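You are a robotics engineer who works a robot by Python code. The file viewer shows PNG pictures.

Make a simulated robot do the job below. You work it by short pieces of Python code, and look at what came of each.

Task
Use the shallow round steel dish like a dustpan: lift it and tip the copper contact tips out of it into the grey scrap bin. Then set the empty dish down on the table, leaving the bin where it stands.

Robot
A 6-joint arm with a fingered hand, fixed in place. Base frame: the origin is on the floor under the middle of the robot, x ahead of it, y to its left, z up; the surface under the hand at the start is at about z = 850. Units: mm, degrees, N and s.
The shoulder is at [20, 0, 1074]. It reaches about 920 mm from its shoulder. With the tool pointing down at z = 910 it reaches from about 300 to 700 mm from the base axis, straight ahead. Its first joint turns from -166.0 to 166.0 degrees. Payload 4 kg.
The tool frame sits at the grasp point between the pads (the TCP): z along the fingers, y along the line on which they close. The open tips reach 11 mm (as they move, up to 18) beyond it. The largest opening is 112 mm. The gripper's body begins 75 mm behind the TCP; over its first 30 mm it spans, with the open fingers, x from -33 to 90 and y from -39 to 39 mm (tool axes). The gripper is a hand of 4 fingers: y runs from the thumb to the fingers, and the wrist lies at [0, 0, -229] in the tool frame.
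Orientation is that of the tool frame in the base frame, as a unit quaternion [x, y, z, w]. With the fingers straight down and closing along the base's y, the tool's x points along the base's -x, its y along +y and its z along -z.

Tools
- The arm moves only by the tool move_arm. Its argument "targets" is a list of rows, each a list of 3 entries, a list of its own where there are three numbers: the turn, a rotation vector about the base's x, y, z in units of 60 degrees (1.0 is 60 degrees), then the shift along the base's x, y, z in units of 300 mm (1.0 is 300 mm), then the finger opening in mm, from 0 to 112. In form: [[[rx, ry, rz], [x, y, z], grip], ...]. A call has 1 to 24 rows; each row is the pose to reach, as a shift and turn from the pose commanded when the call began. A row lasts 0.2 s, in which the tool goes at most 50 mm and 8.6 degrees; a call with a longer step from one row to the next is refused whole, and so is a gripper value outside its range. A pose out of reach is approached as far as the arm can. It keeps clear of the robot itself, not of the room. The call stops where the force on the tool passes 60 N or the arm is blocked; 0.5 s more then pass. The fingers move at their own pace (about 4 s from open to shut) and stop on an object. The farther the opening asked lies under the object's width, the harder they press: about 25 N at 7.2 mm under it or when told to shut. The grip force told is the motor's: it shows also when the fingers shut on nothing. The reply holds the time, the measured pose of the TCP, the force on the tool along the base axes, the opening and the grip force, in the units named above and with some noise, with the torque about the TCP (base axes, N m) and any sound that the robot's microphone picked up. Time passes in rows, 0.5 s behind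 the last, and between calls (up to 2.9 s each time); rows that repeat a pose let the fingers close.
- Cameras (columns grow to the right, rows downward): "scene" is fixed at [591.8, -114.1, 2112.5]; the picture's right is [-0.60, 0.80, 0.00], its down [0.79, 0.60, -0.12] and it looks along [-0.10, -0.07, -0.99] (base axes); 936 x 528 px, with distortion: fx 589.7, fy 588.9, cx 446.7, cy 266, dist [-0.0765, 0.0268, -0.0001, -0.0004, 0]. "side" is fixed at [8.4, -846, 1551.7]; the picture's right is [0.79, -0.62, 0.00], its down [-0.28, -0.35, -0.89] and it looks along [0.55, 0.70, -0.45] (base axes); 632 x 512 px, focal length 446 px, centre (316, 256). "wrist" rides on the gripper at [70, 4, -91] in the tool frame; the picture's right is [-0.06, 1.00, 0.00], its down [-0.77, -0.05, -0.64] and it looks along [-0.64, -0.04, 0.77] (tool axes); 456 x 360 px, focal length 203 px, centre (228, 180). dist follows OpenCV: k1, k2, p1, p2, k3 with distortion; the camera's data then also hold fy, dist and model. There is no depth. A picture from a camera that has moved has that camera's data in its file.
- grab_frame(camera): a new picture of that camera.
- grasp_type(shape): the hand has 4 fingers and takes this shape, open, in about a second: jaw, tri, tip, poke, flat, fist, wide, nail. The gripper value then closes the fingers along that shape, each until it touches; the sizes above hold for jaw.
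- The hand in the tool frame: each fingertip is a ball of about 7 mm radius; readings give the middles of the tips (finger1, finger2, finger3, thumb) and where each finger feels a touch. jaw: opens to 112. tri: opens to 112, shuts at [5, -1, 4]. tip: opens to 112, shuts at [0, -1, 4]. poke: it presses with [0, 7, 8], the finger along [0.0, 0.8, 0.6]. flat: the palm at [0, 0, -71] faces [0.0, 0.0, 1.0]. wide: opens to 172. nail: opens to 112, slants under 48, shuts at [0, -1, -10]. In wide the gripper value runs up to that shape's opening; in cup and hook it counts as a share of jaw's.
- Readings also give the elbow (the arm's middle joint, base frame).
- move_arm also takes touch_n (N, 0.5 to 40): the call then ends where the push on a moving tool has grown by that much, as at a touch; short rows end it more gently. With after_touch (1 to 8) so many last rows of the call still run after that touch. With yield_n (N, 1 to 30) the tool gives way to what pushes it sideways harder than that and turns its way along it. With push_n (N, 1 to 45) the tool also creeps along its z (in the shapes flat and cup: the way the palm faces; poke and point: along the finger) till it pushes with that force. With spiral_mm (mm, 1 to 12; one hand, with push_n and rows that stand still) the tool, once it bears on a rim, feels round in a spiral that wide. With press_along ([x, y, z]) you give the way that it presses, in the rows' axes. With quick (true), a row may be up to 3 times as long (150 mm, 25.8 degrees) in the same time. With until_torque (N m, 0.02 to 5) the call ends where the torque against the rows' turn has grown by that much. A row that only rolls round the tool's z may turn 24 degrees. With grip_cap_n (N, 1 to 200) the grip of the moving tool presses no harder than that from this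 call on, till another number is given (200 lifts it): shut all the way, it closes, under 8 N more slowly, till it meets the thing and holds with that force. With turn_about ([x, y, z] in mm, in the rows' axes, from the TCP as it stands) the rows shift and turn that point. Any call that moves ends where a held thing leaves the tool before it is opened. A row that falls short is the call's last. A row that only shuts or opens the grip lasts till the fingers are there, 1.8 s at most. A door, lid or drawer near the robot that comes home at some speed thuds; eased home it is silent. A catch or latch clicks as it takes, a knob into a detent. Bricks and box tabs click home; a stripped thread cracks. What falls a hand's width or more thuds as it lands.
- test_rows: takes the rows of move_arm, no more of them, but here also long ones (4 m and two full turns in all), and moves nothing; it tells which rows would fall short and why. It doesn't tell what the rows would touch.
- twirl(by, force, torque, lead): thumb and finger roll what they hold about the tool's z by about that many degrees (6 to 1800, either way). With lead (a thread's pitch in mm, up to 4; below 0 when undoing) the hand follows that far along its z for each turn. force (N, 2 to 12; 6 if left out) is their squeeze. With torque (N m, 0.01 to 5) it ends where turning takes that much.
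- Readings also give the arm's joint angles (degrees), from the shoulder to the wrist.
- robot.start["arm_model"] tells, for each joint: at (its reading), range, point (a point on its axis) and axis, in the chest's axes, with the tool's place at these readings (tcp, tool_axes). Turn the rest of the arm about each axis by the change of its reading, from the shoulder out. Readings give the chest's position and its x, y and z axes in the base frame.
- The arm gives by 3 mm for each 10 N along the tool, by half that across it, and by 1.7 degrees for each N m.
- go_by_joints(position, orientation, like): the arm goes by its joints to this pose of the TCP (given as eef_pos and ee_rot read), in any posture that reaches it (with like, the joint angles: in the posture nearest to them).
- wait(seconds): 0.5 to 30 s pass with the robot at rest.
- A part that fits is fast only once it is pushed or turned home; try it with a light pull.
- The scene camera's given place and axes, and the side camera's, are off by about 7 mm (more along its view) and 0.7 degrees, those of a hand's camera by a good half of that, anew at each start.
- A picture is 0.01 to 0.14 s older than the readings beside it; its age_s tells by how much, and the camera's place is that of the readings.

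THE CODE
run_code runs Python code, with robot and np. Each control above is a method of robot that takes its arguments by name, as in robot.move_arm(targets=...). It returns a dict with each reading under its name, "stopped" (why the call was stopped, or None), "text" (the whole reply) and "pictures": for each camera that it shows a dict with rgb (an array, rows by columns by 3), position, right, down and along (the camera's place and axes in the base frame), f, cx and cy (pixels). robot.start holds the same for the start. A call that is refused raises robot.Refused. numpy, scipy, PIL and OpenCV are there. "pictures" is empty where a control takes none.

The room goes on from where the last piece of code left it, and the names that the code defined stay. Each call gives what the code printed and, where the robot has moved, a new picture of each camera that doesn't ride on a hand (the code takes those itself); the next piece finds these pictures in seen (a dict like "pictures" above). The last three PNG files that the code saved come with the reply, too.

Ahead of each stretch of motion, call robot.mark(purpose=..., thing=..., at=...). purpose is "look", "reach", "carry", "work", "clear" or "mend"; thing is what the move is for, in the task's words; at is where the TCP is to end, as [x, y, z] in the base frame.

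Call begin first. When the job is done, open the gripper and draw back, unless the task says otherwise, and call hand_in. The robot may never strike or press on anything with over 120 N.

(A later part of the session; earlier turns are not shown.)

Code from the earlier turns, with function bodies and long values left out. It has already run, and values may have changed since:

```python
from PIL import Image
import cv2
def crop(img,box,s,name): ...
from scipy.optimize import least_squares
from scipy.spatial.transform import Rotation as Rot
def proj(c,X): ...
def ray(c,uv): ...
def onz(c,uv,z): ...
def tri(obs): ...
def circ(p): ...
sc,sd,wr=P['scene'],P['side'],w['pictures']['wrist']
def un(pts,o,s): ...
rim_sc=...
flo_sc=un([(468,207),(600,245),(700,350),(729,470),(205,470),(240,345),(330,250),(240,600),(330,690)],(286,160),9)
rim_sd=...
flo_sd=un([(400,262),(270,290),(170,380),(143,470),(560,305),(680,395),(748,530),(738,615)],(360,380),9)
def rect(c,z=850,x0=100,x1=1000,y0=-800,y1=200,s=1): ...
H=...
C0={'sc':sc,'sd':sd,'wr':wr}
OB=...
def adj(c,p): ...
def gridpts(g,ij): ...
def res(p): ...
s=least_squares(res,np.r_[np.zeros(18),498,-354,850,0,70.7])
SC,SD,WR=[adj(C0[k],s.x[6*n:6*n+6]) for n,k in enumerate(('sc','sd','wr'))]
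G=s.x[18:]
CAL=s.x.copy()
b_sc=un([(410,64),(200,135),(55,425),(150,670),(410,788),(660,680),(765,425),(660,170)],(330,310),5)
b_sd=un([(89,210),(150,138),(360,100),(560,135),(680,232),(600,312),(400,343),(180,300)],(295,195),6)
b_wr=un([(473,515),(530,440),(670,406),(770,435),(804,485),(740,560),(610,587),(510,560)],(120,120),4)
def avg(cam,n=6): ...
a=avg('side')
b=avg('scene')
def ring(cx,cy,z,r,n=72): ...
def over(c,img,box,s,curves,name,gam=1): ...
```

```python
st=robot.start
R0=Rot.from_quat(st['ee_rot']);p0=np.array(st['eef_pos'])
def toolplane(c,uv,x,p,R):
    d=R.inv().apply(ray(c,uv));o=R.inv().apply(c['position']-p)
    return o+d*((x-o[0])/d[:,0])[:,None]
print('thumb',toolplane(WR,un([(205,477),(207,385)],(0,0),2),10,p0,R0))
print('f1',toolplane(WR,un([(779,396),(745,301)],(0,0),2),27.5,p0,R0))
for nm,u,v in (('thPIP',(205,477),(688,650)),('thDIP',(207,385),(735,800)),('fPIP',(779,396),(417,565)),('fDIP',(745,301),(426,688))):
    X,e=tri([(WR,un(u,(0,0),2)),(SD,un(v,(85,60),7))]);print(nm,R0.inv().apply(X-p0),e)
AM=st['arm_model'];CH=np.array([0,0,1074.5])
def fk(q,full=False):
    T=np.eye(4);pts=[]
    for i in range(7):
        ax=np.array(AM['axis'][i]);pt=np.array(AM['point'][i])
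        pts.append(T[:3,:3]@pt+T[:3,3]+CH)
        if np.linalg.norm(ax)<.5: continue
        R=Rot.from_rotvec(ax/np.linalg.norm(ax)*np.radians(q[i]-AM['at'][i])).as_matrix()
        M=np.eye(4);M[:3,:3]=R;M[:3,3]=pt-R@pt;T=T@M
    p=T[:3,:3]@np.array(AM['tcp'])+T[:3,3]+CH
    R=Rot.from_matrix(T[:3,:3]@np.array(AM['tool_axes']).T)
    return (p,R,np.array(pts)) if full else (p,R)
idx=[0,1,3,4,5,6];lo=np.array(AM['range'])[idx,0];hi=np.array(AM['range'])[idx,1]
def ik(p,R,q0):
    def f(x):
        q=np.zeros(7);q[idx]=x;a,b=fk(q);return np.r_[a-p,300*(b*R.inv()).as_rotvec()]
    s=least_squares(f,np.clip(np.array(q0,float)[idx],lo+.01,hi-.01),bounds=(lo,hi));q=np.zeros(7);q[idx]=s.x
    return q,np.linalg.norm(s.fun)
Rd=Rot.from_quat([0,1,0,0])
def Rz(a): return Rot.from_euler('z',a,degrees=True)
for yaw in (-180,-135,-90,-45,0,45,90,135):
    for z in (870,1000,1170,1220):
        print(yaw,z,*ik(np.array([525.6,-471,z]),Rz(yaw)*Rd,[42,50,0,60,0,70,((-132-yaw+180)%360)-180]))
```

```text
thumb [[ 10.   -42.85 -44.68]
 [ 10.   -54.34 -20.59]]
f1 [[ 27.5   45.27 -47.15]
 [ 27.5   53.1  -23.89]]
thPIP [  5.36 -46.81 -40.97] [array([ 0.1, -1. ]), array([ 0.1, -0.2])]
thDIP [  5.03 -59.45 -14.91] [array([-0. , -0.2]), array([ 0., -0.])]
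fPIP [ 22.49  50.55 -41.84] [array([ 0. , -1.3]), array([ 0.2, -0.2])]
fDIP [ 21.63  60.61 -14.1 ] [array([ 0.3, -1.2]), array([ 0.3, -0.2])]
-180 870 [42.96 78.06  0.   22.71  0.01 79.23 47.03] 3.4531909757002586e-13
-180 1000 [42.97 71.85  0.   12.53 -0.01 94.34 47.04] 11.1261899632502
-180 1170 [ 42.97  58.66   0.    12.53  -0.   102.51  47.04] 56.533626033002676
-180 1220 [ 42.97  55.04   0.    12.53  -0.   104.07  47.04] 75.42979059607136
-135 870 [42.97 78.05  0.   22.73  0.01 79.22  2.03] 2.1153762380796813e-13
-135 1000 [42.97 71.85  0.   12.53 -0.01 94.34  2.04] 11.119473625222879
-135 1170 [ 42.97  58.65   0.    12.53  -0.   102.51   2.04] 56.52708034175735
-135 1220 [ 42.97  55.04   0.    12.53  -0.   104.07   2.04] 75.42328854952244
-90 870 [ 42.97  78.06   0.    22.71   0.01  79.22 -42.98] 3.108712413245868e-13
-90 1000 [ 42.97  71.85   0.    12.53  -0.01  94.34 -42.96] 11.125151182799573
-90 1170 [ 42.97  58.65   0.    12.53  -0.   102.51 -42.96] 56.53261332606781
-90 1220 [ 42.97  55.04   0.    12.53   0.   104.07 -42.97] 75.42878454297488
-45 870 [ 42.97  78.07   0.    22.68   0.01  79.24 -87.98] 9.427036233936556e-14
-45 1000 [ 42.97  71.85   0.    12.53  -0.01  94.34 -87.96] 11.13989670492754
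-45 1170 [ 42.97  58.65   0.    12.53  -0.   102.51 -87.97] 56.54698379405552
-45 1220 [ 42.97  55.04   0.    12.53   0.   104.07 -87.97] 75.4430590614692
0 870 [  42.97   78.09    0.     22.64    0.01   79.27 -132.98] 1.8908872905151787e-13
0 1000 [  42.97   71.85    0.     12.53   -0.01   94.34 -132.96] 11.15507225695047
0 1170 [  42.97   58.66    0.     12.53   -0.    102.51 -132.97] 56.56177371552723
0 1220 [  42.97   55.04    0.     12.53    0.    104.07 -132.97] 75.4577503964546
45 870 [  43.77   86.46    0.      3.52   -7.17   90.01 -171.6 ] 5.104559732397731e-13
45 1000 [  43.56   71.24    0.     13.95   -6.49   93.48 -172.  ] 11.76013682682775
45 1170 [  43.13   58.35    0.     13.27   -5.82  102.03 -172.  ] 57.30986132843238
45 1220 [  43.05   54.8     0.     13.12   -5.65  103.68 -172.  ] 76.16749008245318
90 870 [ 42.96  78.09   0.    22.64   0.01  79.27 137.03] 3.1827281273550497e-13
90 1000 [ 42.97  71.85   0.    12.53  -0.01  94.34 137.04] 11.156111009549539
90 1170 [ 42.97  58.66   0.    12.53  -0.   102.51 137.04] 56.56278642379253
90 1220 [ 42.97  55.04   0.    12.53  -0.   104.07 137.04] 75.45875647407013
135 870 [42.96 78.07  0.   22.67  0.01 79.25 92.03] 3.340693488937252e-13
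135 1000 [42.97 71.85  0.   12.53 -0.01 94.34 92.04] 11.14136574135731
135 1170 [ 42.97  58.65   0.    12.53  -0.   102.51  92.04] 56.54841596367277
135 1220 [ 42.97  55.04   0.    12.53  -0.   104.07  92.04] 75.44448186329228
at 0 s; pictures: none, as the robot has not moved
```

```python
DC=np.array([525.6,-471.0,892.]);BIN=np.array([709.,-109.5,1120.]);Z=np.array([0,0,1.])
def uv_(a): return np.array([np.cos(np.radians(a)),np.sin(np.radians(a)),0])
def grasp_pose(DC,yaw,lean=20,depth=17,r=73.5):
    u=uv_(90+yaw);l=np.radians(lean)
    y=u*np.cos(l)-Z*np.sin(l);z=-(u*np.sin(l)+Z*np.cos(l))
    return DC+u*r+z*depth,Rot.from_matrix(np.c_[np.cross(y,z),y,z])
for yaw in (0,10,20,25,30,35):
    p,R=grasp_pose(DC,yaw);print(yaw,p,*ik(p,R,[40,50,0,60,0,50,-150]))
pg,Rg=grasp_pose(DC,25)
def dishpose(cen,gam,th,az):
    Rr=Rot.from_rotvec(np.cross(Z,uv_(az))*np.radians(th))*Rz(gam)
    return cen+Rr.apply(pg-DC),Rr*Rg
def cen_from_lip(lip,th,az):
    t=np.radians(th);return lip-75*(uv_(az)*np.cos(t)-Z*np.sin(t))
for az,gE in ((-165,-60),(-150,-45),(-140,-30),(-130,-15)):
    print('az',az,'beta',-65+gE-az)
    q=ik(pg,Rg,[40,50,0,60,0,50,-150])[0]
    K=[(DC+[0,0,60],0,0),(DC+[20,50,200],0,0),(DC+[70,150,290],0,5),(np.array([670,-200,1200]),.15*gE,15)]
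    K+=[(cen_from_lip(BIN+[0,0,h]+uv_(az)*o,th,az),f*gE,th) for th,h,f,o in ((30,45,.4,30),(50,35,.7,10),(70,15,.9,0),(90,0,1,-10),(115,-5,1,-25))]
    for c,g,th in K:
        p,R=dishpose(c,g,th,az);q,e=ik(p,R,q);print(th,p,q,round(e,1),'cam',p+R.apply([90,4,-91]),'wrist',p+R.apply([0,0,-229]))
```

```text
0 [ 525.6  -403.31  876.03] [  29.95   57.74    0.     71.76   22.11   38.06 -135.57] 3.1190423674367615e-13
10 [ 513.85 -404.34  876.03] [  31.98   54.7     0.     78.69   17.39   31.71 -143.11] 4.723019215106787e-13
20 [ 502.45 -407.4   876.03] [  34.48   52.45    0.     83.84   12.85   26.62 -151.97] 2.429917957567429e-13
25 [ 496.99 -409.66  876.03] [  35.88   51.59    0.     85.8    10.55   24.6  -156.8 ] 3.859254249462671e-13
30 [ 491.76 -412.38  876.03] [  37.39   50.91    0.     87.35    8.21   22.95 -161.84] 5.582866533657314e-13
35 [ 486.78 -415.56  876.03] [  38.97   50.4     0.     88.51    5.84   21.7  -167.05] 2.0014122223405487e-13
az -165 beta 40
0 [ 496.99 -409.66  936.03] [  35.78   46.08    0.     84.35   11.29   31.44 -158.22] 0.0 cam [ 400.69 -416.08 1020.17] wrist [ 463.89 -338.67 1151.21]
0 [ 516.99 -359.66 1076.03] [  29.38   35.55    0.     76.64   18.02   49.91 -160.02] 0.0 cam [ 420.69 -366.08 1160.17] wrist [ 483.89 -288.67 1291.21]
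5 [ 568.38 -259.28 1165.06] [  17.65   31.76    0.     66.86   25.43   61.09 -156.26] 0.0 cam [ 465.34 -267.51 1240.63] wrist [ 517.22 -193.14 1378.25]
15 [ 655.38 -133.86 1184.26] [   2.55   40.13    0.     48.52   38.2    66.05 -144.26] 0.0 cam [ 541.19 -129.97 1242.09] wrist [ 580.03  -72.97 1391.77]
30 [ 747.18  -31.28 1196.85] [  -5.89   51.42    0.     27.02   39.07   66.58 -121.05] 19.2 cam [ 626.15   -6.13 1230.28] wrist [ 639.43   18.53 1392.69]
50 [ 765.14  -35.03 1229.66] [ -1.21  45.64   0.    36.07  14.3   56.05 -79.08] 0.0 cam [ 646.97   13.3  1239.44] wrist [ 614.49   -6.63 1399.78]
70 [ 751.21  -47.78 1244.2 ] [  4.67  32.04   0.    67.9   -2.38  23.07 -54.19] 0.0 cam [ 638.78   12.79 1234.91] wrist [ 559.28  -40.88 1368.92]
90 [ 722.83  -60.75 1246.85] [  9.81  25.7    0.    91.03 -11.44 -11.03 -47.07] 0.0 cam [ 617.91    5.72 1215.72] wrist [ 501.94  -67.82 1306.85]
115 [ 684.09  -71.13 1236.72] [ 15.37  29.56   0.   109.15 -30.63 -54.38 -58.98] 0.0 cam [ 599.49    0.79 1172.94] wrist [ 458.18  -79.54 1200.15]
az -150 beta 40
0 [ 496.99 -409.66  936.03] [  35.78   46.08    0.     84.35   11.29   31.44 -158.22] 0.0 cam [ 400.69 -416.08 1020.17] wrist [ 463.89 -338.67 1151.21]
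0 [ 516.99 -359.66 1076.03] [  29.38   35.55    0.     76.64   18.02   49.91 -160.02] 0.0 cam [ 420.69 -366.08 1160.17] wrist [ 483.89 -288.67 1291.21]
5 [ 568.18 -258.97 1166.6 ] [  18.12   32.24    0.     65.34   24.71   63.18 -156.21] 0.0 cam [ 465.81 -268.89 1242.87] wrist [ 518.82 -197.38 1381.57]
15 [ 651.98 -133.89 1188.14] [   4.98   39.28    0.     48.55   29.97   69.67 -140.8 ] 0.0 cam [ 539.11 -138.45 1248.45] wrist [ 578.75  -87.62 1400.12]
30 [ 734.87  -22.62 1201.89] [  -2.91   51.24    0.     24.03   25.59   74.95 -115.79] 6.7 cam [ 612.88  -15.37 1240.15] wrist [ 628.59   -0.73 1403.55]
50 [ 747.9   -24.22 1233.03] [  5.2   41.63   0.    42.7  -11.55  55.01 -69.57] 0.0 cam [ 622.56   -2.38 1247.59] wrist [ 599.59  -37.14 1407.04]
70 [ 734.79  -39.83 1245.38] [ 12.29  32.     0.    67.68 -23.37  24.59 -56.68] 0.0 cam [ 610.68   -9.13 1238.26] wrist [ 548.77  -83.84 1371.47]
90 [ 709.74  -58.83 1246.85] [ 19.58  28.33   0.    87.57 -35.16  -5.95 -56.87] 0.0 cam [ 591.19  -21.78 1215.72] wrist [ 498.21 -122.83 1306.85]
115 [ 675.01  -78.89 1236.72] [ 26.88  35.62   0.   102.51 -62.63 -39.45 -78.22] 0.0 cam [ 574.68  -31.31 1172.94] wrist [ 458.98 -145.48 1200.15]
az -140 beta 45
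0 [ 496.99 -409.66  936.03] [  35.78   46.08    0.     84.35   11.29   31.44 -158.22] 0.0 cam [ 400.69 -416.08 1020.17] wrist [ 463.89 -338.67 1151.21]
0 [ 516.99 -359.66 1076.03] [  29.38   35.55    0.     76.64   18.02   49.91 -160.02] 0.0 cam [ 420.69 -366.08 1160.17] wrist [ 483.89 -288.67 1291.21]
5 [ 568.01 -258.8  1167.61] [  18.31   32.72    0.     64.06   24.8    64.74 -156.63] 0.0 cam [ 466.31 -269.75 1244.65] wrist [ 520.48 -199.92 1383.75]
15 [ 648.87 -134.44 1190.42] [   6.72   38.91    0.     48.33   23.9    72.13 -138.81] 0.0 cam [ 537.58 -145.68 1252.75] wrist [ 578.1   -97.45 1405.04]
30 [ 723.51  -18.59 1204.03] [   1.11   48.02    0.     29.55    2.08   75.47 -101.53] 0.0 cam [ 602.35  -26.35 1244.72] wrist [ 619.82  -14.5  1408.17]
50 [ 732.04  -18.69 1232.66] [  9.21  40.37   0.    45.23 -26.44  53.26 -68.84] 0.0 cam [ 604.76  -19.59 1246.68] wrist [ 587.7   -57.09 1406.25]
70 [ 719.68  -34.87 1242.57] [ 16.65  32.78   0.    67.73 -35.67  24.07 -63.08] 0.0 cam [ 592.33  -29.28 1230.44] wrist [ 541.1  -108.74 1365.42]
90 [ 698.13  -56.14 1242.86] [ 24.23  31.4    0.    84.82 -47.93  -3.44 -66.54] 0.0 cam [ 576.91  -42.58 1203.89] wrist [ 497.69 -152.04 1298.24]
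115 [ 668.7   -80.84 1233.1 ] [ 30.74  40.32   0.    96.65 -73.67 -31.22 -86.1 ] 0.0 cam [ 566.14  -51.62 1162.22] wrist [ 465.77 -178.82 1192.35]
az -130 beta 50
0 [ 496.99 -409.66  936.03] [  35.78   46.08    0.     84.35   11.29   31.44 -158.22] 0.0 cam [ 400.69 -416.08 1020.17] wrist [ 463.89 -338.67 1151.21]
0 [ 516.99 -359.66 1076.03] [  29.38   35.55    0.     76.64   18.02   49.91 -160.02] 0.0 cam [ 420.69 -366.08 1160.17] wrist [ 483.89 -288.67 1291.21]
5 [ 567.82 -258.67 1168.58] [  18.38   33.31    0.     62.58   25.45   66.41 -157.51] 0.0 cam [ 466.96 -270.52 1246.58] wrist [ 522.58 -202.15 1385.83]
15 [ 645.8  -135.22 1192.59] [   8.3    39.18    0.     46.94   18.63   75.2  -137.5 ] 0.0 cam [ 536.72 -152.87 1257.29] wrist [ 578.93 -106.59 1409.73]
30 [ 711.56  -16.19 1206.1 ] [  6.05  48.5    0.    27.49 -26.54  77.47 -83.23] 2.0 cam [ 593.16  -38.66 1249.38] wrist [ 613.43  -28.69 1412.63]
50 [ 715.45  -16.08 1232.29] [ 13.43  42.07   0.    41.74 -43.33  53.82 -65.88] 0.0 cam [ 590.33  -39.72 1245.77] wrist [ 579.44  -78.98 1405.46]
70 [ 703.82  -33.26 1239.61] [ 20.93  35.23   0.    64.84 -48.46  25.01 -68.35] 0.0 cam [ 578.46  -53.04 1222.6 ] wrist [ 537.61 -135.99 1359.02]
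90 [ 685.98  -56.27 1238.51] [ 28.23  35.83   0.    79.55 -60.05   0.37 -74.12] 0.0 cam [ 567.1   -66.37 1191.99] wrist [ 501.69 -182.55 1288.85]
115 [ 662.46  -84.3  1229.16] [ 33.54  45.56   0.    88.39 -82.07 -23.39 -89.62] 0.0 cam [ 561.3   -73.29 1151.43] wrist [ 477.46 -211.43 1183.84]
at 0 s; pictures: none, as the robot has not moved
```

```python
cmd=[p0.copy(),R0]
def mkrows(poses):
    return [[((R*cmd[1].inv()).as_rotvec(degrees=True)/60).tolist(),((p-cmd[0])/300).tolist(),float(g)] for p,R,g in poses]
def steps(poses):
    a=[cmd]+[x[:2] for x in poses]
    return max(np.linalg.norm(a[i+1][0]-a[i][0]) for i in range(len(poses))),max(np.degrees((a[i+1][1]*a[i][1].inv()).magnitude()) for i in range(len(poses)))
def go(poses,**k):
    global last
    r=robot.move_arm(targets=mkrows(poses),**k);last=r
    if r['stopped']: cmd[:]=[np.array(r['eef_pos']),Rot.from_quat(r['ee_rot'])]
    else: cmd[:]=[poses[-1][0].copy(),poses[-1][1]]
    print(r['text']);print('err',np.array(r['eef_pos'])-poses[-1][0],(Rot.from_quat(r['ee_rot'])*poses[-1][1].inv()).as_rotvec(degrees=True));return r
def ease(t): return t*t*(3-2*t)
ppre=pg-Rg.apply([0,0,55])
qa=np.array(AM['at']);qb,e=ik(ppre,Rg,[36,50,0,85,10,25,-157]);print(qb,e)
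N=22;poses=[]
for i in range(1,N+1):
    p,R=fk(qa+(qb-qa)*ease(i/N));poses.append((p,R,112+(30-112)*min(1,i/(N-2))))
print(np.array([x[0] for x in poses])[::2],steps(poses))
t=robot.test_rows(targets=mkrows(poses));print(t['text'])
```

```text
[  34.82   44.73    0.     89.26   11.24   28.07 -156.68] 2.633859908691049e-13
[[ 235.63 -231.32 1368.49]
 [ 253.49 -245.91 1353.11]
 [ 284.68 -270.53 1323.54]
 [ 323.82 -299.82 1280.83]
 [ 365.26 -328.84 1227.03]
 [ 403.92 -353.75 1165.74]
 [ 436.07 -372.36 1102.  ]
 [ 459.95 -384.2  1041.51]
 [ 475.67 -390.22  989.75]
 [ 484.62 -392.32  951.44]
 [ 488.57 -392.61  930.5 ]] (np.float64(38.348024233498116), np.float64(2.2471974408064974))
every row is in reach
fingertips at the last pose, as now bent (base frame): [[448.0, -349.0, 902.0], [466.0, -341.0, 902.0], [483.0, -333.0, 902.0], [516.0, -448.0, 947.0]]
at 0 s; pictures: scene, side
```

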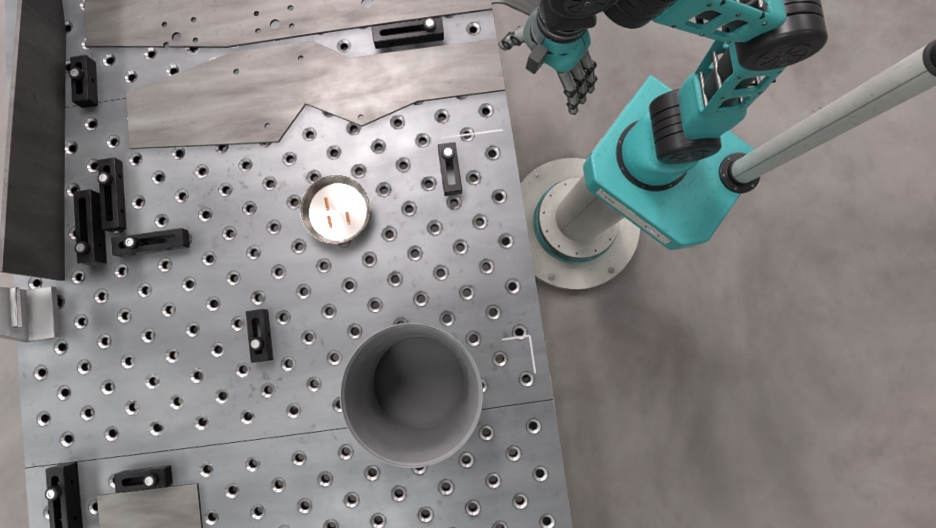

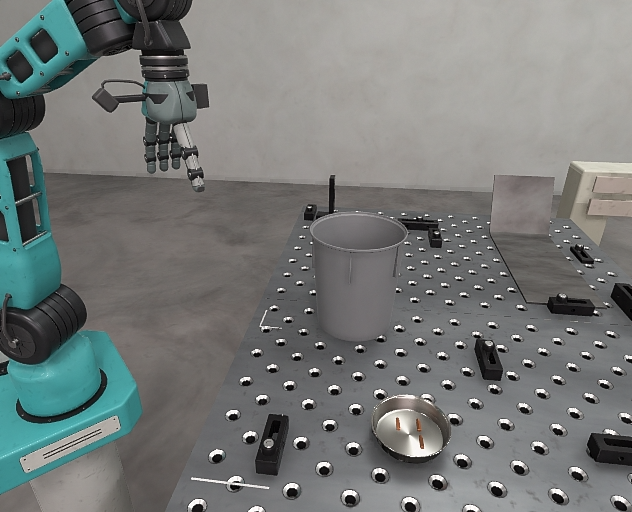

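```python
robot.mark(purpose='reach',thing='shallow round steel dish',at=pg.tolist())
r=go(poses)
w1=avg('wrist',4)
Image.fromarray(w1['rgb']).resize((1368,1080),Image.BICUBIC).save('a.png')
ij=np.array([[i,j] for i in range(-3,5) for j in range(-5,4)])
over(w1,w1['rgb'],(0,0,456,360),3,[(ring(*DC,75,200),(255,0,0)),(ring(DC[0],DC[1],864,63,200),(0,255,0))]+[(ring(*x,16,40),(0,128,255)) for x in gridpts(G,ij)],'b.png')
a=avg('side',4);crop(a['rgb'],(330,320,470,480),6,'c.png')
```

```text
t: 5.0
eef_pos: [490.5, -391.1, 928.5]
ee_rot: [-0.212, 0.961, -0.171, 0.037]
contact_force: [0.4, -0.4, 0.2]
wrist_torque: [-0.01, 0.0, -0.01]
finger_gap: 30.8
grasp_force: 0.1
shape: jaw
fingertips: [[19.1, 22.1, 4.1], [0.7, 22.4, 4.2], [-19.1, 21.4, 4.1], [0.6, -23.0, 3.5]]
joint angles: [34.5, 44.6, 0.0, 89.4, 11.5, 27.9, -156.6]
elbow: [266.1, -168.4, 1325.8]
joints allow a turn about the tool's z of: [320.0, -10.0]
chest position: [0.1, -0.2, 1074.7]
chest axes: [[1.0, 0.0, 0.0], [0.0, 1.0, 0.0], [0.0, 0.0, 1.0]]
err [1.46 1.51 0.79] [-0.18  0.   -0.13]
at 5 s; pictures: scene, side, a.png, b.png, c.png
```

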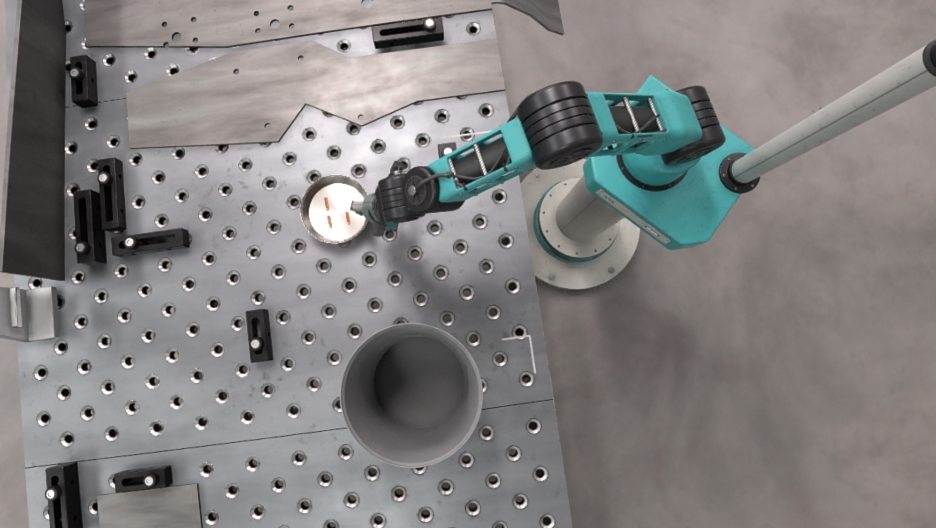

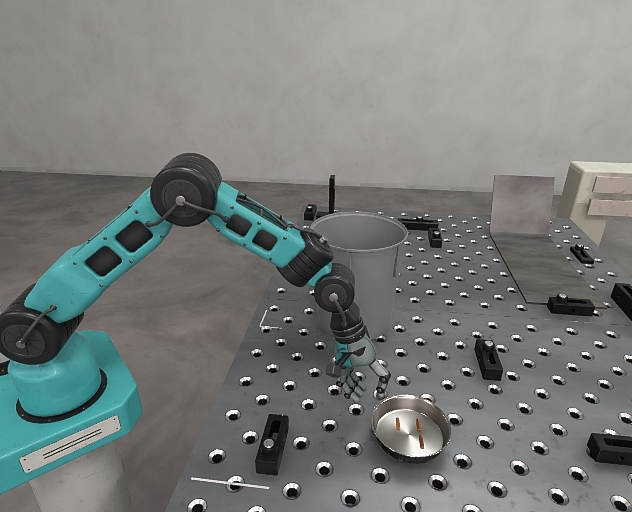

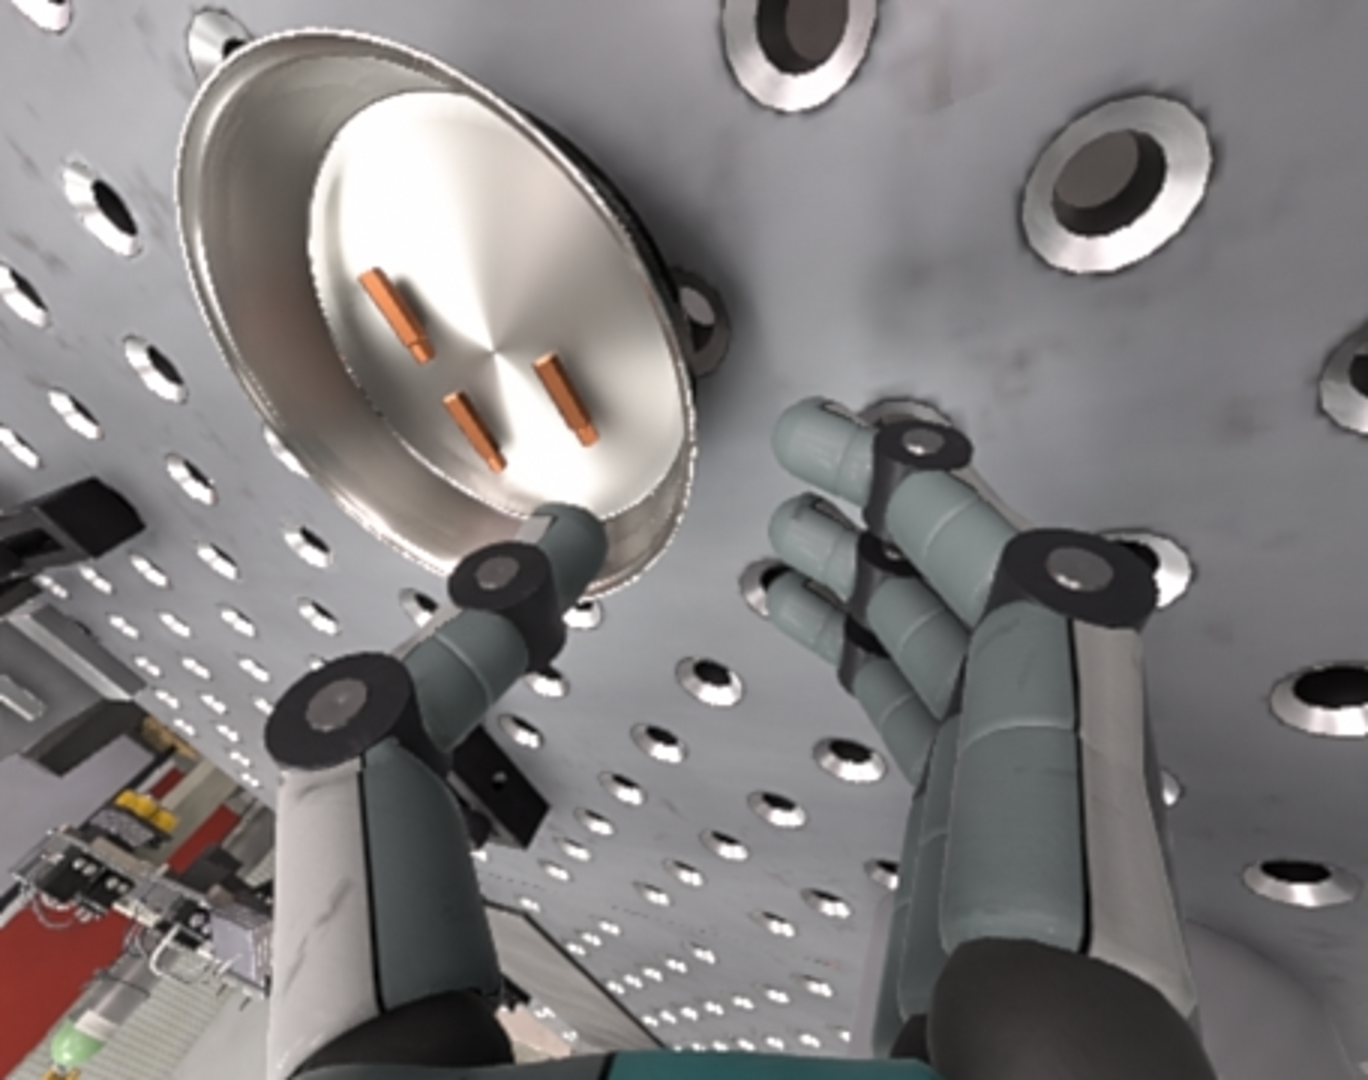

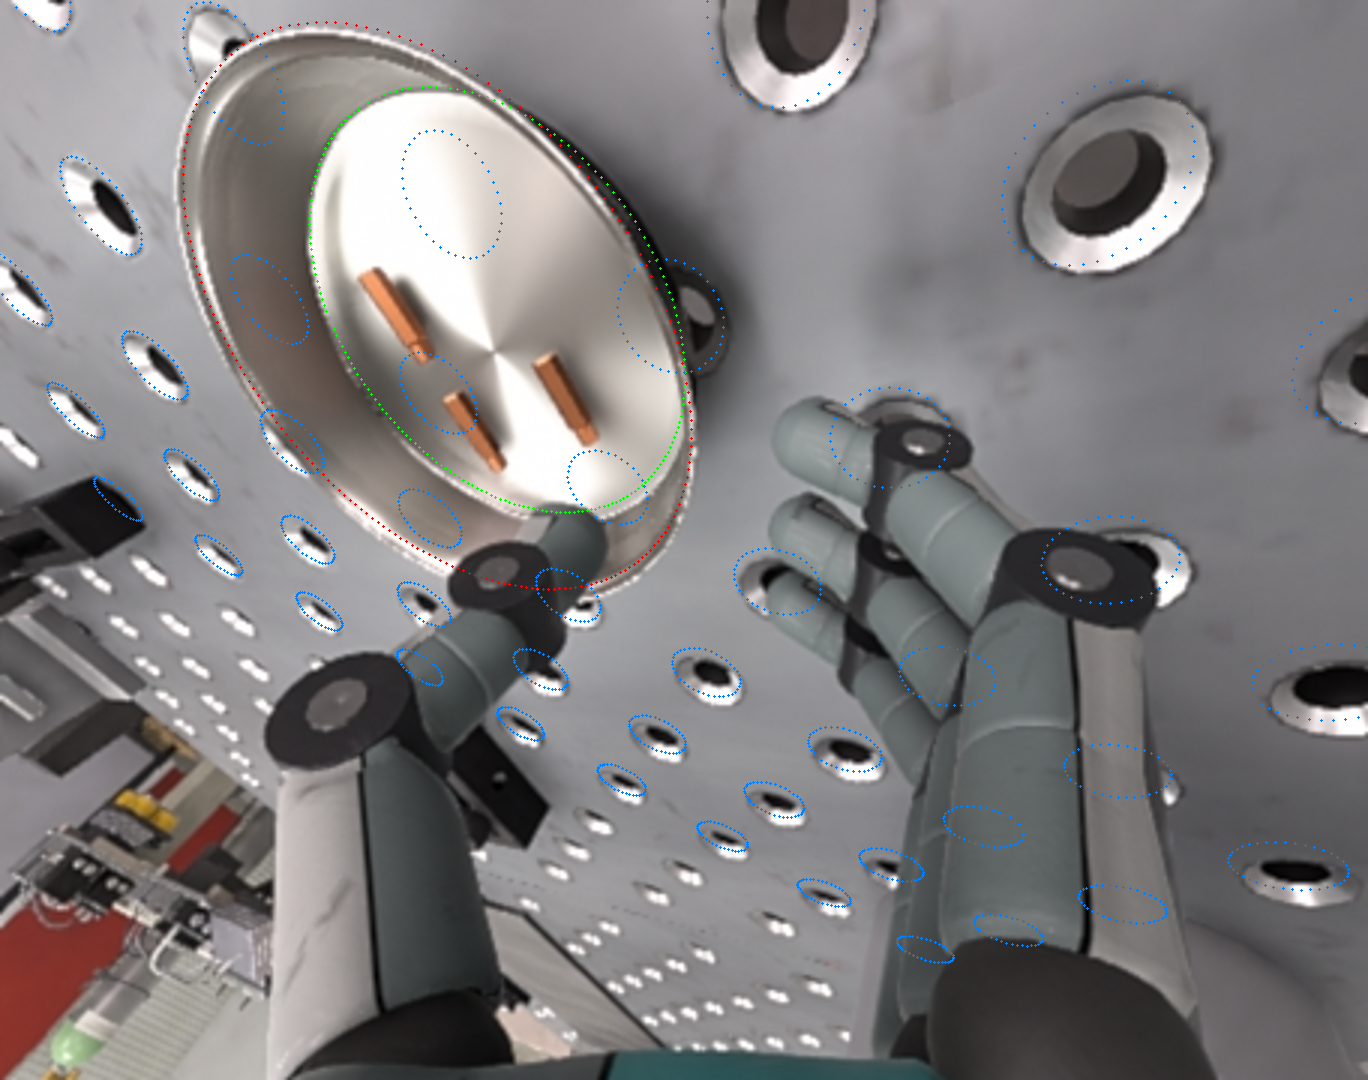

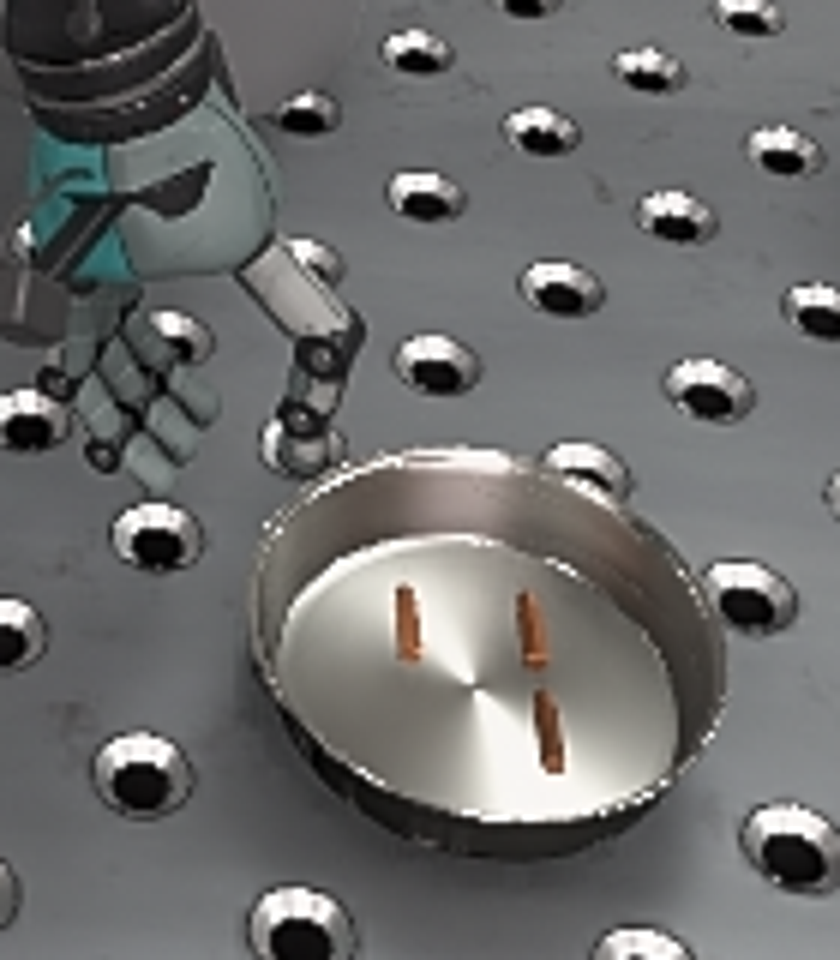

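```python
p1=np.array(r['eef_pos']);R1=Rot.from_quat(r['ee_rot']);ft1=np.array(r['fingertips'])
def camR(c): return Rot.from_matrix(np.c_[c['right'],c['down'],c['along']])
def adjw(c,q):
    R=camR(c);return adj(c,np.r_[R.apply(q[:3]),R.apply(q[3:])])
U=lambda x:un(x,(0,0),3)
hb=U([(1022,215),(1090,273),(1212,155),(1150,94),(1060,128),(1180,228),(724,30),(790,111),(876,20),(850,80),(745,85),(675,675),(743,690),(715,706),(703,656),(814,755),(887,768),(858,785),(842,738),(1244,877),(1360,888),(1310,907),(1295,856),(64,175),(139,240),(122,255),(78,160)])
hc=U([(156,369),(308,546),(660,743),(777,809),(191,479),(217,559),(319,615)])
gp=gridpts(G,ij)
near=lambda uv:ij[np.argmin(np.linalg.norm(onz(w1,uv,853)[:,None]-gp[None],axis=2),axis=1)]
hbi,hci=near(hb),near(hc)
rim_w=U([(320,28),(230,54),(177,180),(195,290),(260,418),(340,505),(430,568),(620,588),(680,528),(697,420),(675,300),(610,200),(520,112),(420,50)])
flo_w=U([(430,92),(350,118),(308,230),(325,320),(380,420),(450,485),(510,512),(650,495),(680,450)])
tips_w=U([(812,437),(803,527),(797,595),(570,540)])
def res2(p):
    g=p[18:23];hr=p[23];cx,cy,zr,rr,zf,rf=p[24:30];r=[]
    cs={'sc':adj(sc,p[:6]),'sd':adj(sd,p[6:12]),'wr':adjw(wr,p[12:18])};W=adjw(w1,p[12:18])
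    for n,k in enumerate(('sc','sd','wr')):
        q=p[6*n:6*n+6]
        r.append(((proj(cs[k],gridpts(g,OB[k][1]))-OB[k][0])/0.4).ravel())
        s=0.55 if k=='wr' else 1
        r.append(q[:3]/(5*s));r.append(q[3:]/(0.45*s))
    r.append([(g[2]-850)/5])
    r.append((np.linalg.norm(onz(W,hb,g[2])-gridpts(g,hbi),axis=1)-hr)/0.8)
    r.append(((proj(W,gridpts(g,hci))-hc)/0.7).ravel())
    r.append(((proj(W,p1+R1.apply(ft1))-tips_w)/1.5).ravel())
    for c,a,b,sg in((W,rim_w,flo_w,.6),(cs['sc'],rim_sc,flo_sc,1),(cs['sd'],rim_sd,flo_sd,1.2)):
        r.append((np.linalg.norm(onz(c,a,zr)[:,:2]-[cx,cy],axis=1)-rr)/sg)
        r.append((np.linalg.norm(onz(c,b,zf)[:,:2]-[cx,cy],axis=1)-rf)/sg)
    r.append((proj(W,np.array([cx,cy,zf]))[0]-U((496,353)))/.5)
    return np.concatenate(r)
s2=least_squares(res2,np.r_[CAL[:12],np.zeros(6),G,15.5,525.6,-471,892,75,864,63])
print(s2.x,np.std(s2.fun));print(np.sqrt(np.diag(np.linalg.inv(s2.jac.T@s2.jac))))
X=s2.x;SC,SD=adj(sc,X[:6]),adj(sd,X[6:12]);QW=X[12:18];W1=adjw(w1,QW);WR=adjw(wr,QW)
print('tips res',proj(W1,p1+R1.apply(ft1))-tips_w)
for nm,u,v in (('thPIP',(337,706),(318,355)),('thDIP',(497,572),(297,417)),('fPIP',(1080,568),(55,383)),('fDIP',(925,440),(102,455))):
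    Y,e=tri([(W1,U(u)),(SD,un(v,(330,320),6))]);print(nm,R1.inv().apply(Y-p1),e)
for z in (1110,1115,1120,1125): print(z,circ(onz(SC,b_sc,z)),circ(onz(SD,b_sd,z)),circ(onz(WR,b_wr,z)))
```

```text
[  -1.78   -5.11    3.99    0.12   -0.33    0.21   -1.96    4.78    1.04   -0.28   -0.17    0.25   -0.7    -3.78    1.14    0.21    0.17   -0.28
  493.38 -352.68  853.08   -0.11   70.44   15.74  522.95 -469.76  893.8    74.99  865.79   63.15] 0.773913430188463
[2.91 2.7  1.97 0.12 0.12 0.09 1.77 1.56 1.8  0.07 0.08 0.09 0.46 0.44 1.52 0.05 0.05 0.07 1.06 0.47 1.27 0.08 0.1  0.16 1.09 0.47 1.25 0.21 1.29
 0.25]
tips res [[-0.1   0.67]
 [ 0.95 -1.13]
 [-0.81  1.05]
 [-0.7  -1.19]]
thPIP [ 11.14 -43.1  -42.13] [array([-0.2,  1.5]), array([-0. ,  0.3])]
thDIP [ 10.9  -28.94 -18.16] [array([-0.3,  1.2]), array([-0.1,  0.3])]
fPIP [ 32.49  38.95 -44.11] [array([ 1.1, -0.1]), array([0.1, 0. ])]
fDIP [ 28.7   33.84 -13.86] [array([-0.3,  0.2]), array([-0.1,  0. ])]
1110 [ 706.9 -107.3  120.     0.5] [721.  -93.6 124.2   1.8] [ 721.8 -105.   121.8    1.7]
1115 [ 706.3 -107.4  119.4    0.5] [ 712.9 -102.   122.7    1.8] [ 713.7 -106.7  120.1    1.7]
1120 [ 705.7 -107.4  118.8    0.5] [ 704.8 -110.5  121.3    1.8] [ 705.6 -108.5  118.3    1.6]
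1125 [ 705.1 -107.5  118.2    0.5] [ 696.8 -118.9  119.9    1.8] [ 697.5 -110.2  116.5    1.6]
at 5 s; pictures: none, as the robot has not moved
```

```python
DC=np.array([523.,-469.8,893.3]);BIN=np.array([705.5,-108.5,1120.])
cmd[0]=cmd[0]+np.array([0.9,0.8,0.5])
YAW=25;u=uv_(90+YAW)
def wallpose(z,L):
    mid=np.array([DC[0],DC[1],z])+u*(63.8+(z-865.3)*9.5/28)
    R=grasp_pose(DC,YAW,L)[1];return mid-R.apply([0,-0.5,3.7]),R
pg,Rg=wallpose(872.5,33)
print(pg,ik(pg,Rg,[36,50,0,85,10,25,-157]))
z0=(cmd[0]+cmd[1].apply([0,-.5,3.7]))[2];off=cmd[0]-wallpose(z0,20)[0];print(off)
N=11;poses=[]
for i in range(1,N+1):
    t=ease(i/N);k=min(1,t*1.6)
    p,R=wallpose(z0+(872.5-z0)*t,20+13*k);poses.append((p+off*max(0,1-2.5*t),R,30-14*t))
robot.mark(purpose='reach',thing='shallow round steel dish',at=pg.tolist())
r=go(poses,touch_n=4)
def look(box=(330,340,470,480),s=6):
    global wl
    wl=avg('wrist',3);Image.fromarray(wl['rgb']).resize((1368,1080),Image.BICUBIC).save('a.png')
    a=avg('side',3);crop(a['rgb'],box,s,'b.png')
look()
```

```text
[ 493.98 -407.56  875.33] (array([  32.42,   49.72,    0.  ,   97.39,   17.1 ,    4.01, -153.04]), np.float64(1.5646023850416137e-13))
[3.19 0.27 0.  ]
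t: 8.1
eef_pos: [493.6, -407.3, 872.6]
ee_rot: [-0.209, 0.936, -0.278, 0.062]
contact_force: [-0.7, -1.2, 0.3]
wrist_torque: [-0.04, -0.04, -0.03]
finger_gap: 15.1
grasp_force: 0.0
shape: jaw
fingertips: [[19.3, 15.8, 5.4], [1.0, 15.0, 4.4], [-19.5, 16.0, 5.1], [0.5, -16.6, 2.8]]
joint angles: [32.5, 49.9, 0.0, 97.4, 17.0, 3.7, -153.1]
elbow: [291.5, -172.2, 1293.4]
joints allow a turn about the tool's z of: [320.0, -20.0]
chest position: [0.1, -0.2, 1074.7]
chest axes: [[1.0, 0.0, 0.0], [0.0, 1.0, 0.0], [0.0, 0.0, 1.0]]
err [-0.38  0.26 -2.73] [-0.08 -0.03  0.17]
at 8 s; pictures: scene, side, a.png, b.png
```

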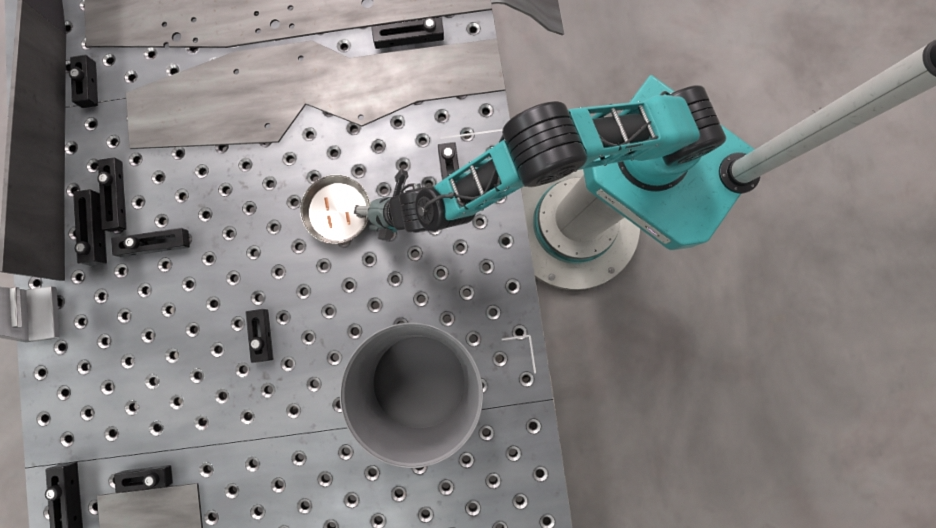

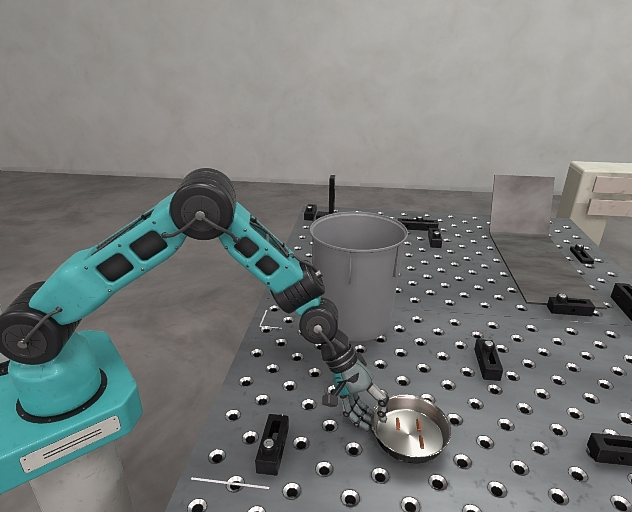

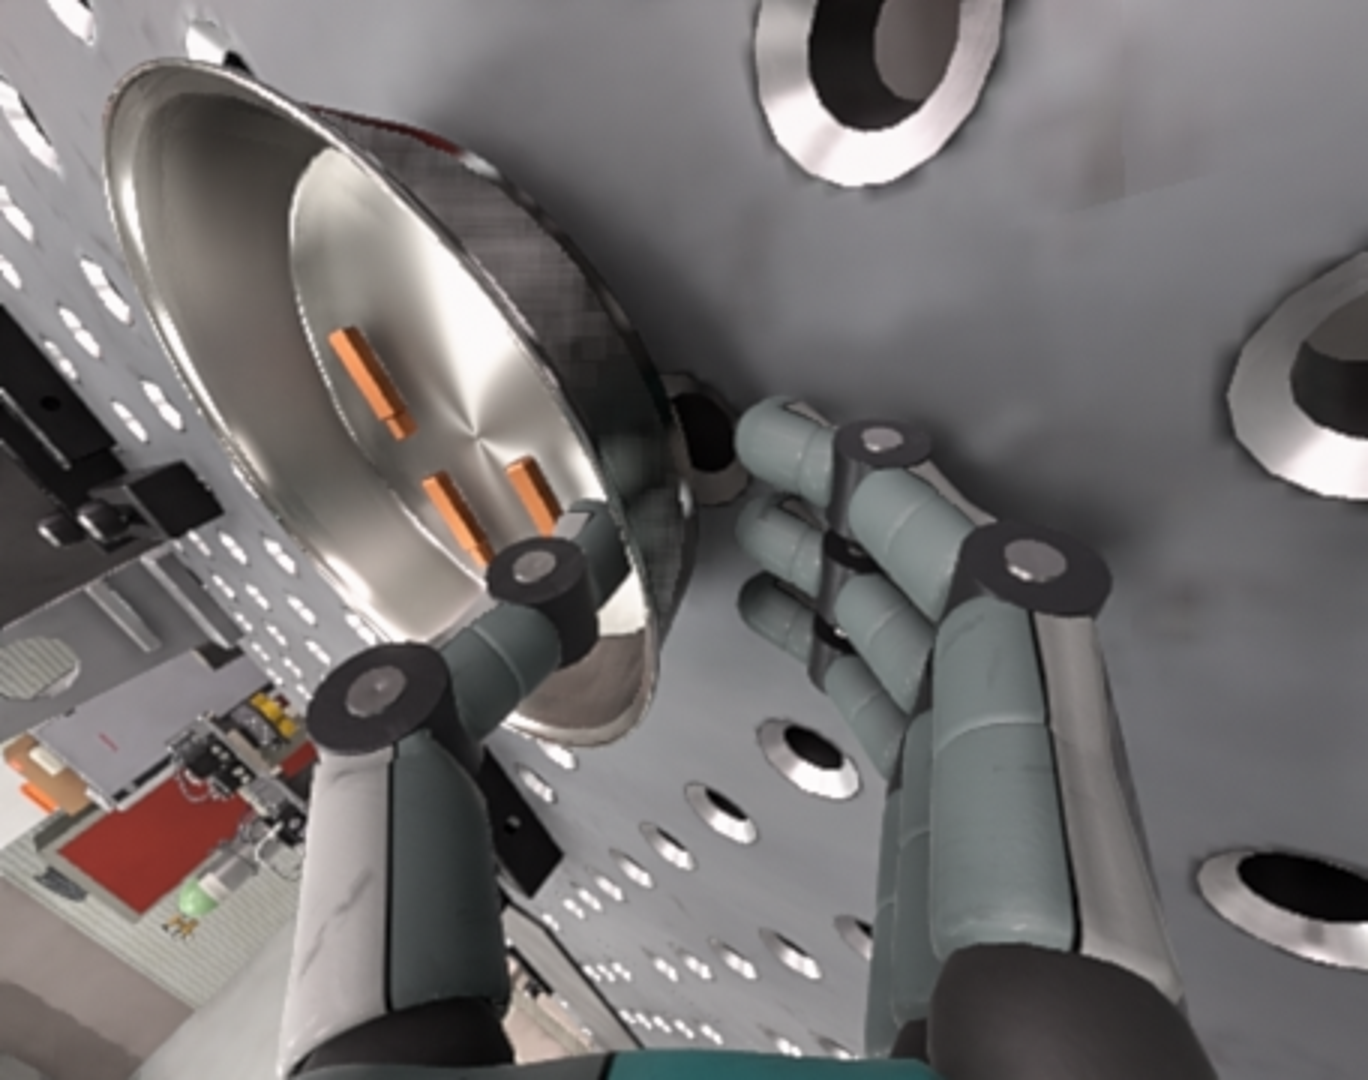

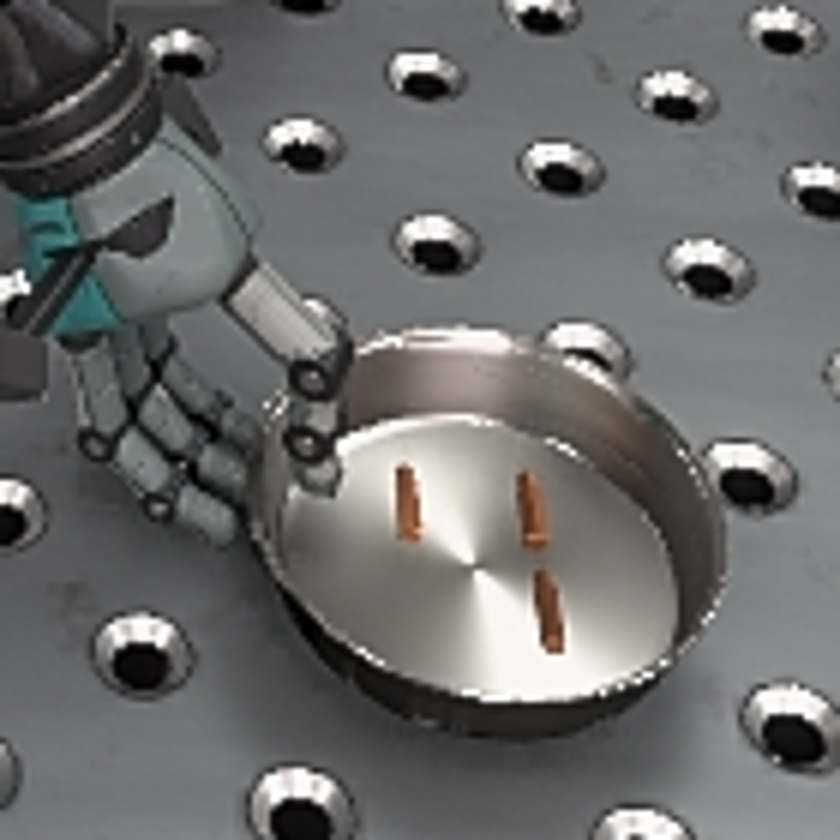

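```python
w2=wl;p2=np.array(r['eef_pos']);R2=Rot.from_quat(r['ee_rot']);ft2=np.array(r['fingertips'])
for c,p,R in ((wr,p0,R0),(w1,p1,R1),(w2,p2,R2)): print(R.inv().apply(c['position']-p),(R.inv()*camR(c)).as_rotvec(degrees=True))
W2=adjw(w2,QW)
rim2=U([(165,58),(120,80),(104,140),(125,260),(175,380),(250,505),(340,602),(520,722),(590,746),(640,718),(660,650),(640,545),(590,420),(520,310),(430,210),(330,124),(240,74)])
flo2=U([(325,150),(295,185),(289,240),(305,330),(345,430),(400,510)])
def f(p):
    cx,cy,zr,zf=p
    return np.r_[np.linalg.norm(onz(W2,rim2,zr)[:,:2]-[cx,cy],axis=1)-75,np.linalg.norm(onz(W2,flo2,zf)[:,:2]-[cx,cy],axis=1)-63.1,proj(W2,np.array([cx,cy,zf]))[0]-U((477,438))]
s3=least_squares(f,[523,-470,893,865]);print(s3.x,s3.fun)
T=p2+R2.apply(ft2);print(T,np.linalg.norm(T[:,:2]-s3.x[:2],axis=1))
cx,cy,zr,zf=s3.x
over(W2,w2['rgb'],(0,0,456,360),3,[(ring(cx,cy,zr,75,200),(255,0,0)),(ring(cx,cy,zf,63.1,200),(0,255,0)),(T,(255,255,0))]+[(ring(*x,15.7,40),(0,128,255)) for x in gridpts(X[18:23],ij)],'a.png')
```

```text
[ 68.51   4.24 -88.69] [-30.4  -32.65  89.35]
[ 70.87   4.52 -89.87] [-30.41 -32.65  89.35]
[ 70.23   4.16 -90.3 ] [-30.41 -32.54  89.62]
[ 521.59 -468.17  894.91  865.91] [-1.06 -1.61 -2.78 -3.28  0.03  7.87  1.55 -8.24 -2.65 -1.46  0.58  1.65  3.12  3.09  1.8   0.7  -0.43 -1.36 -0.58 -1.26 -1.61  1.26  1.7  -1.46
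  0.39]
[[ 471.75 -406.2   859.45]
 [ 488.37 -398.52  860.73]
 [ 506.73 -389.39  859.59]
 [ 499.71 -421.48  879.31]] [79.53 77.17 80.17 51.56]
at 8 s; pictures: a.png
```

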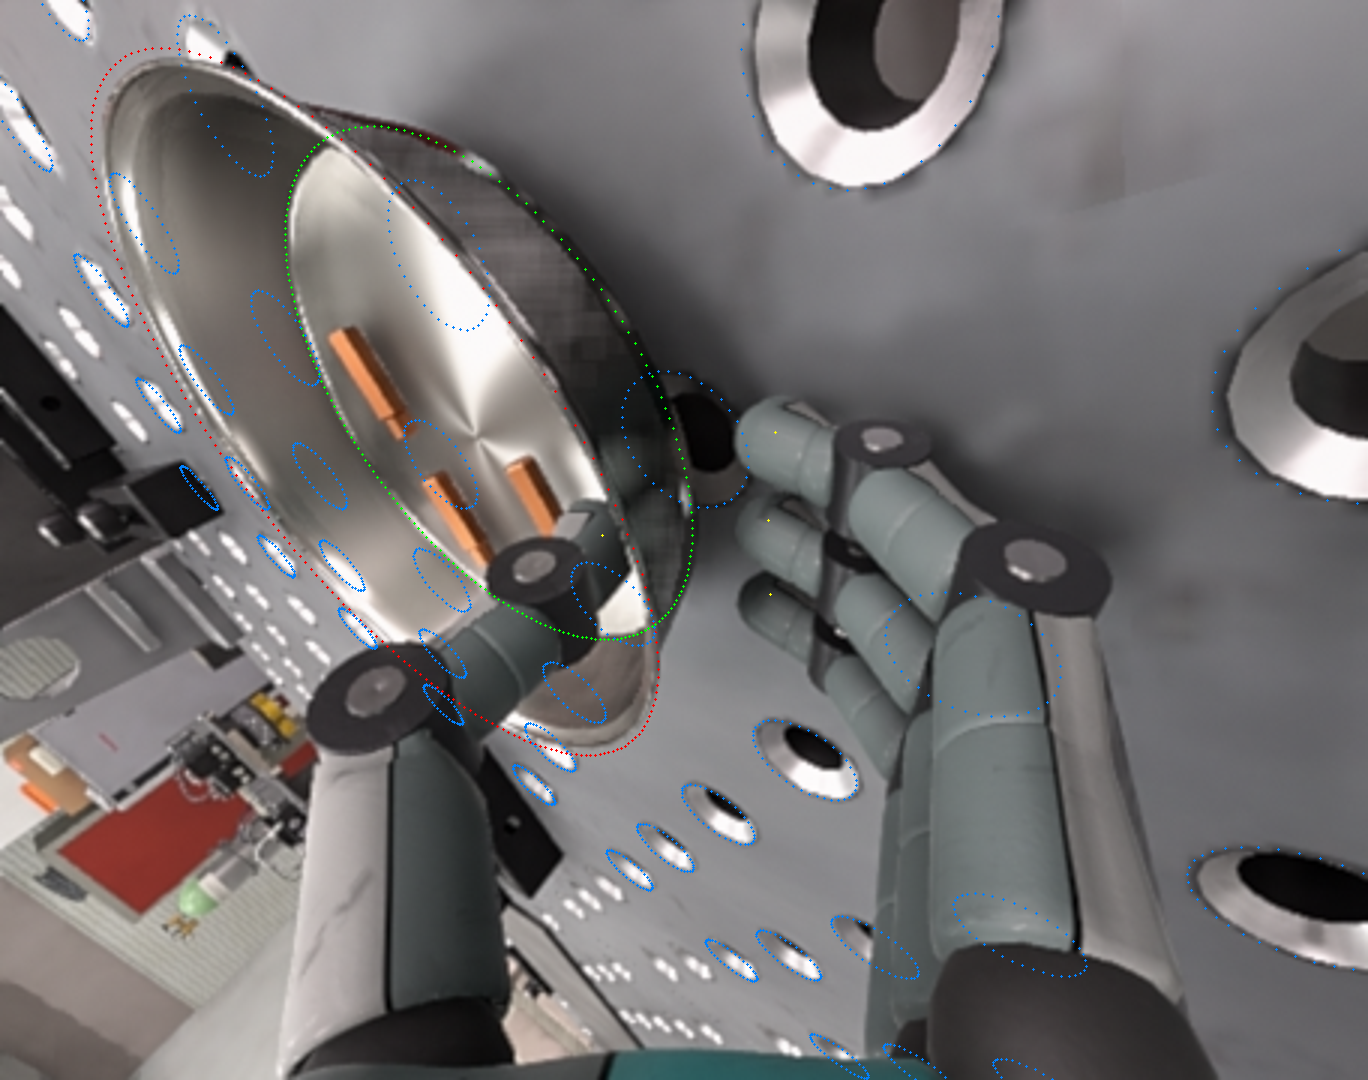

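```python
pc=pg+np.array([0,0,2.0])+u*0.7
robot.mark(purpose='reach',thing='shallow round steel dish',at=pc.tolist())
r=go([(pc,Rg,10),(pc,Rg,0),(pc,Rg,0)])
look()
```

```text
t: 9.8
eef_pos: [492.5, -407.1, 876.7]
ee_rot: [-0.208, 0.936, -0.277, 0.063]
contact_force: [0.9, -1.9, -0.5]
mean force: [0.85, -1.65, 0.63]
wrist_torque: [0.02, 0.03, 0.03]
finger_gap: 1.8
grasp_force: 25.0
shape: jaw
fingertips: [[18.8, 1.8, 2.6], [-0.8, 4.9, 2.4], [-18.8, 3.6, 3.0], [0.0, -8.1, 1.5]]
touch: [[17.0, -2.0, 4.2], [0.0, 0.3, 3.9], [-19.4, -1.0, 3.3], [-0.4, -3.1, 2.1]]
joint angles: [32.7, 49.5, 0.0, 97.6, 16.9, 4.0, -153.3]
elbow: [290.1, -172.0, 1297.6]
joints allow a turn about the tool's z of: [320.0, -10.0]
chest position: [0.1, -0.2, 1074.7]
chest axes: [[1.0, 0.0, 0.0], [0.0, 1.0, 0.0], [0.0, 0.0, 1.0]]
err [-1.18 -0.18 -0.63] [ 0.06 -0.14  0.1 ]
at 10 s; pictures: scene, side, a.png, b.png
```

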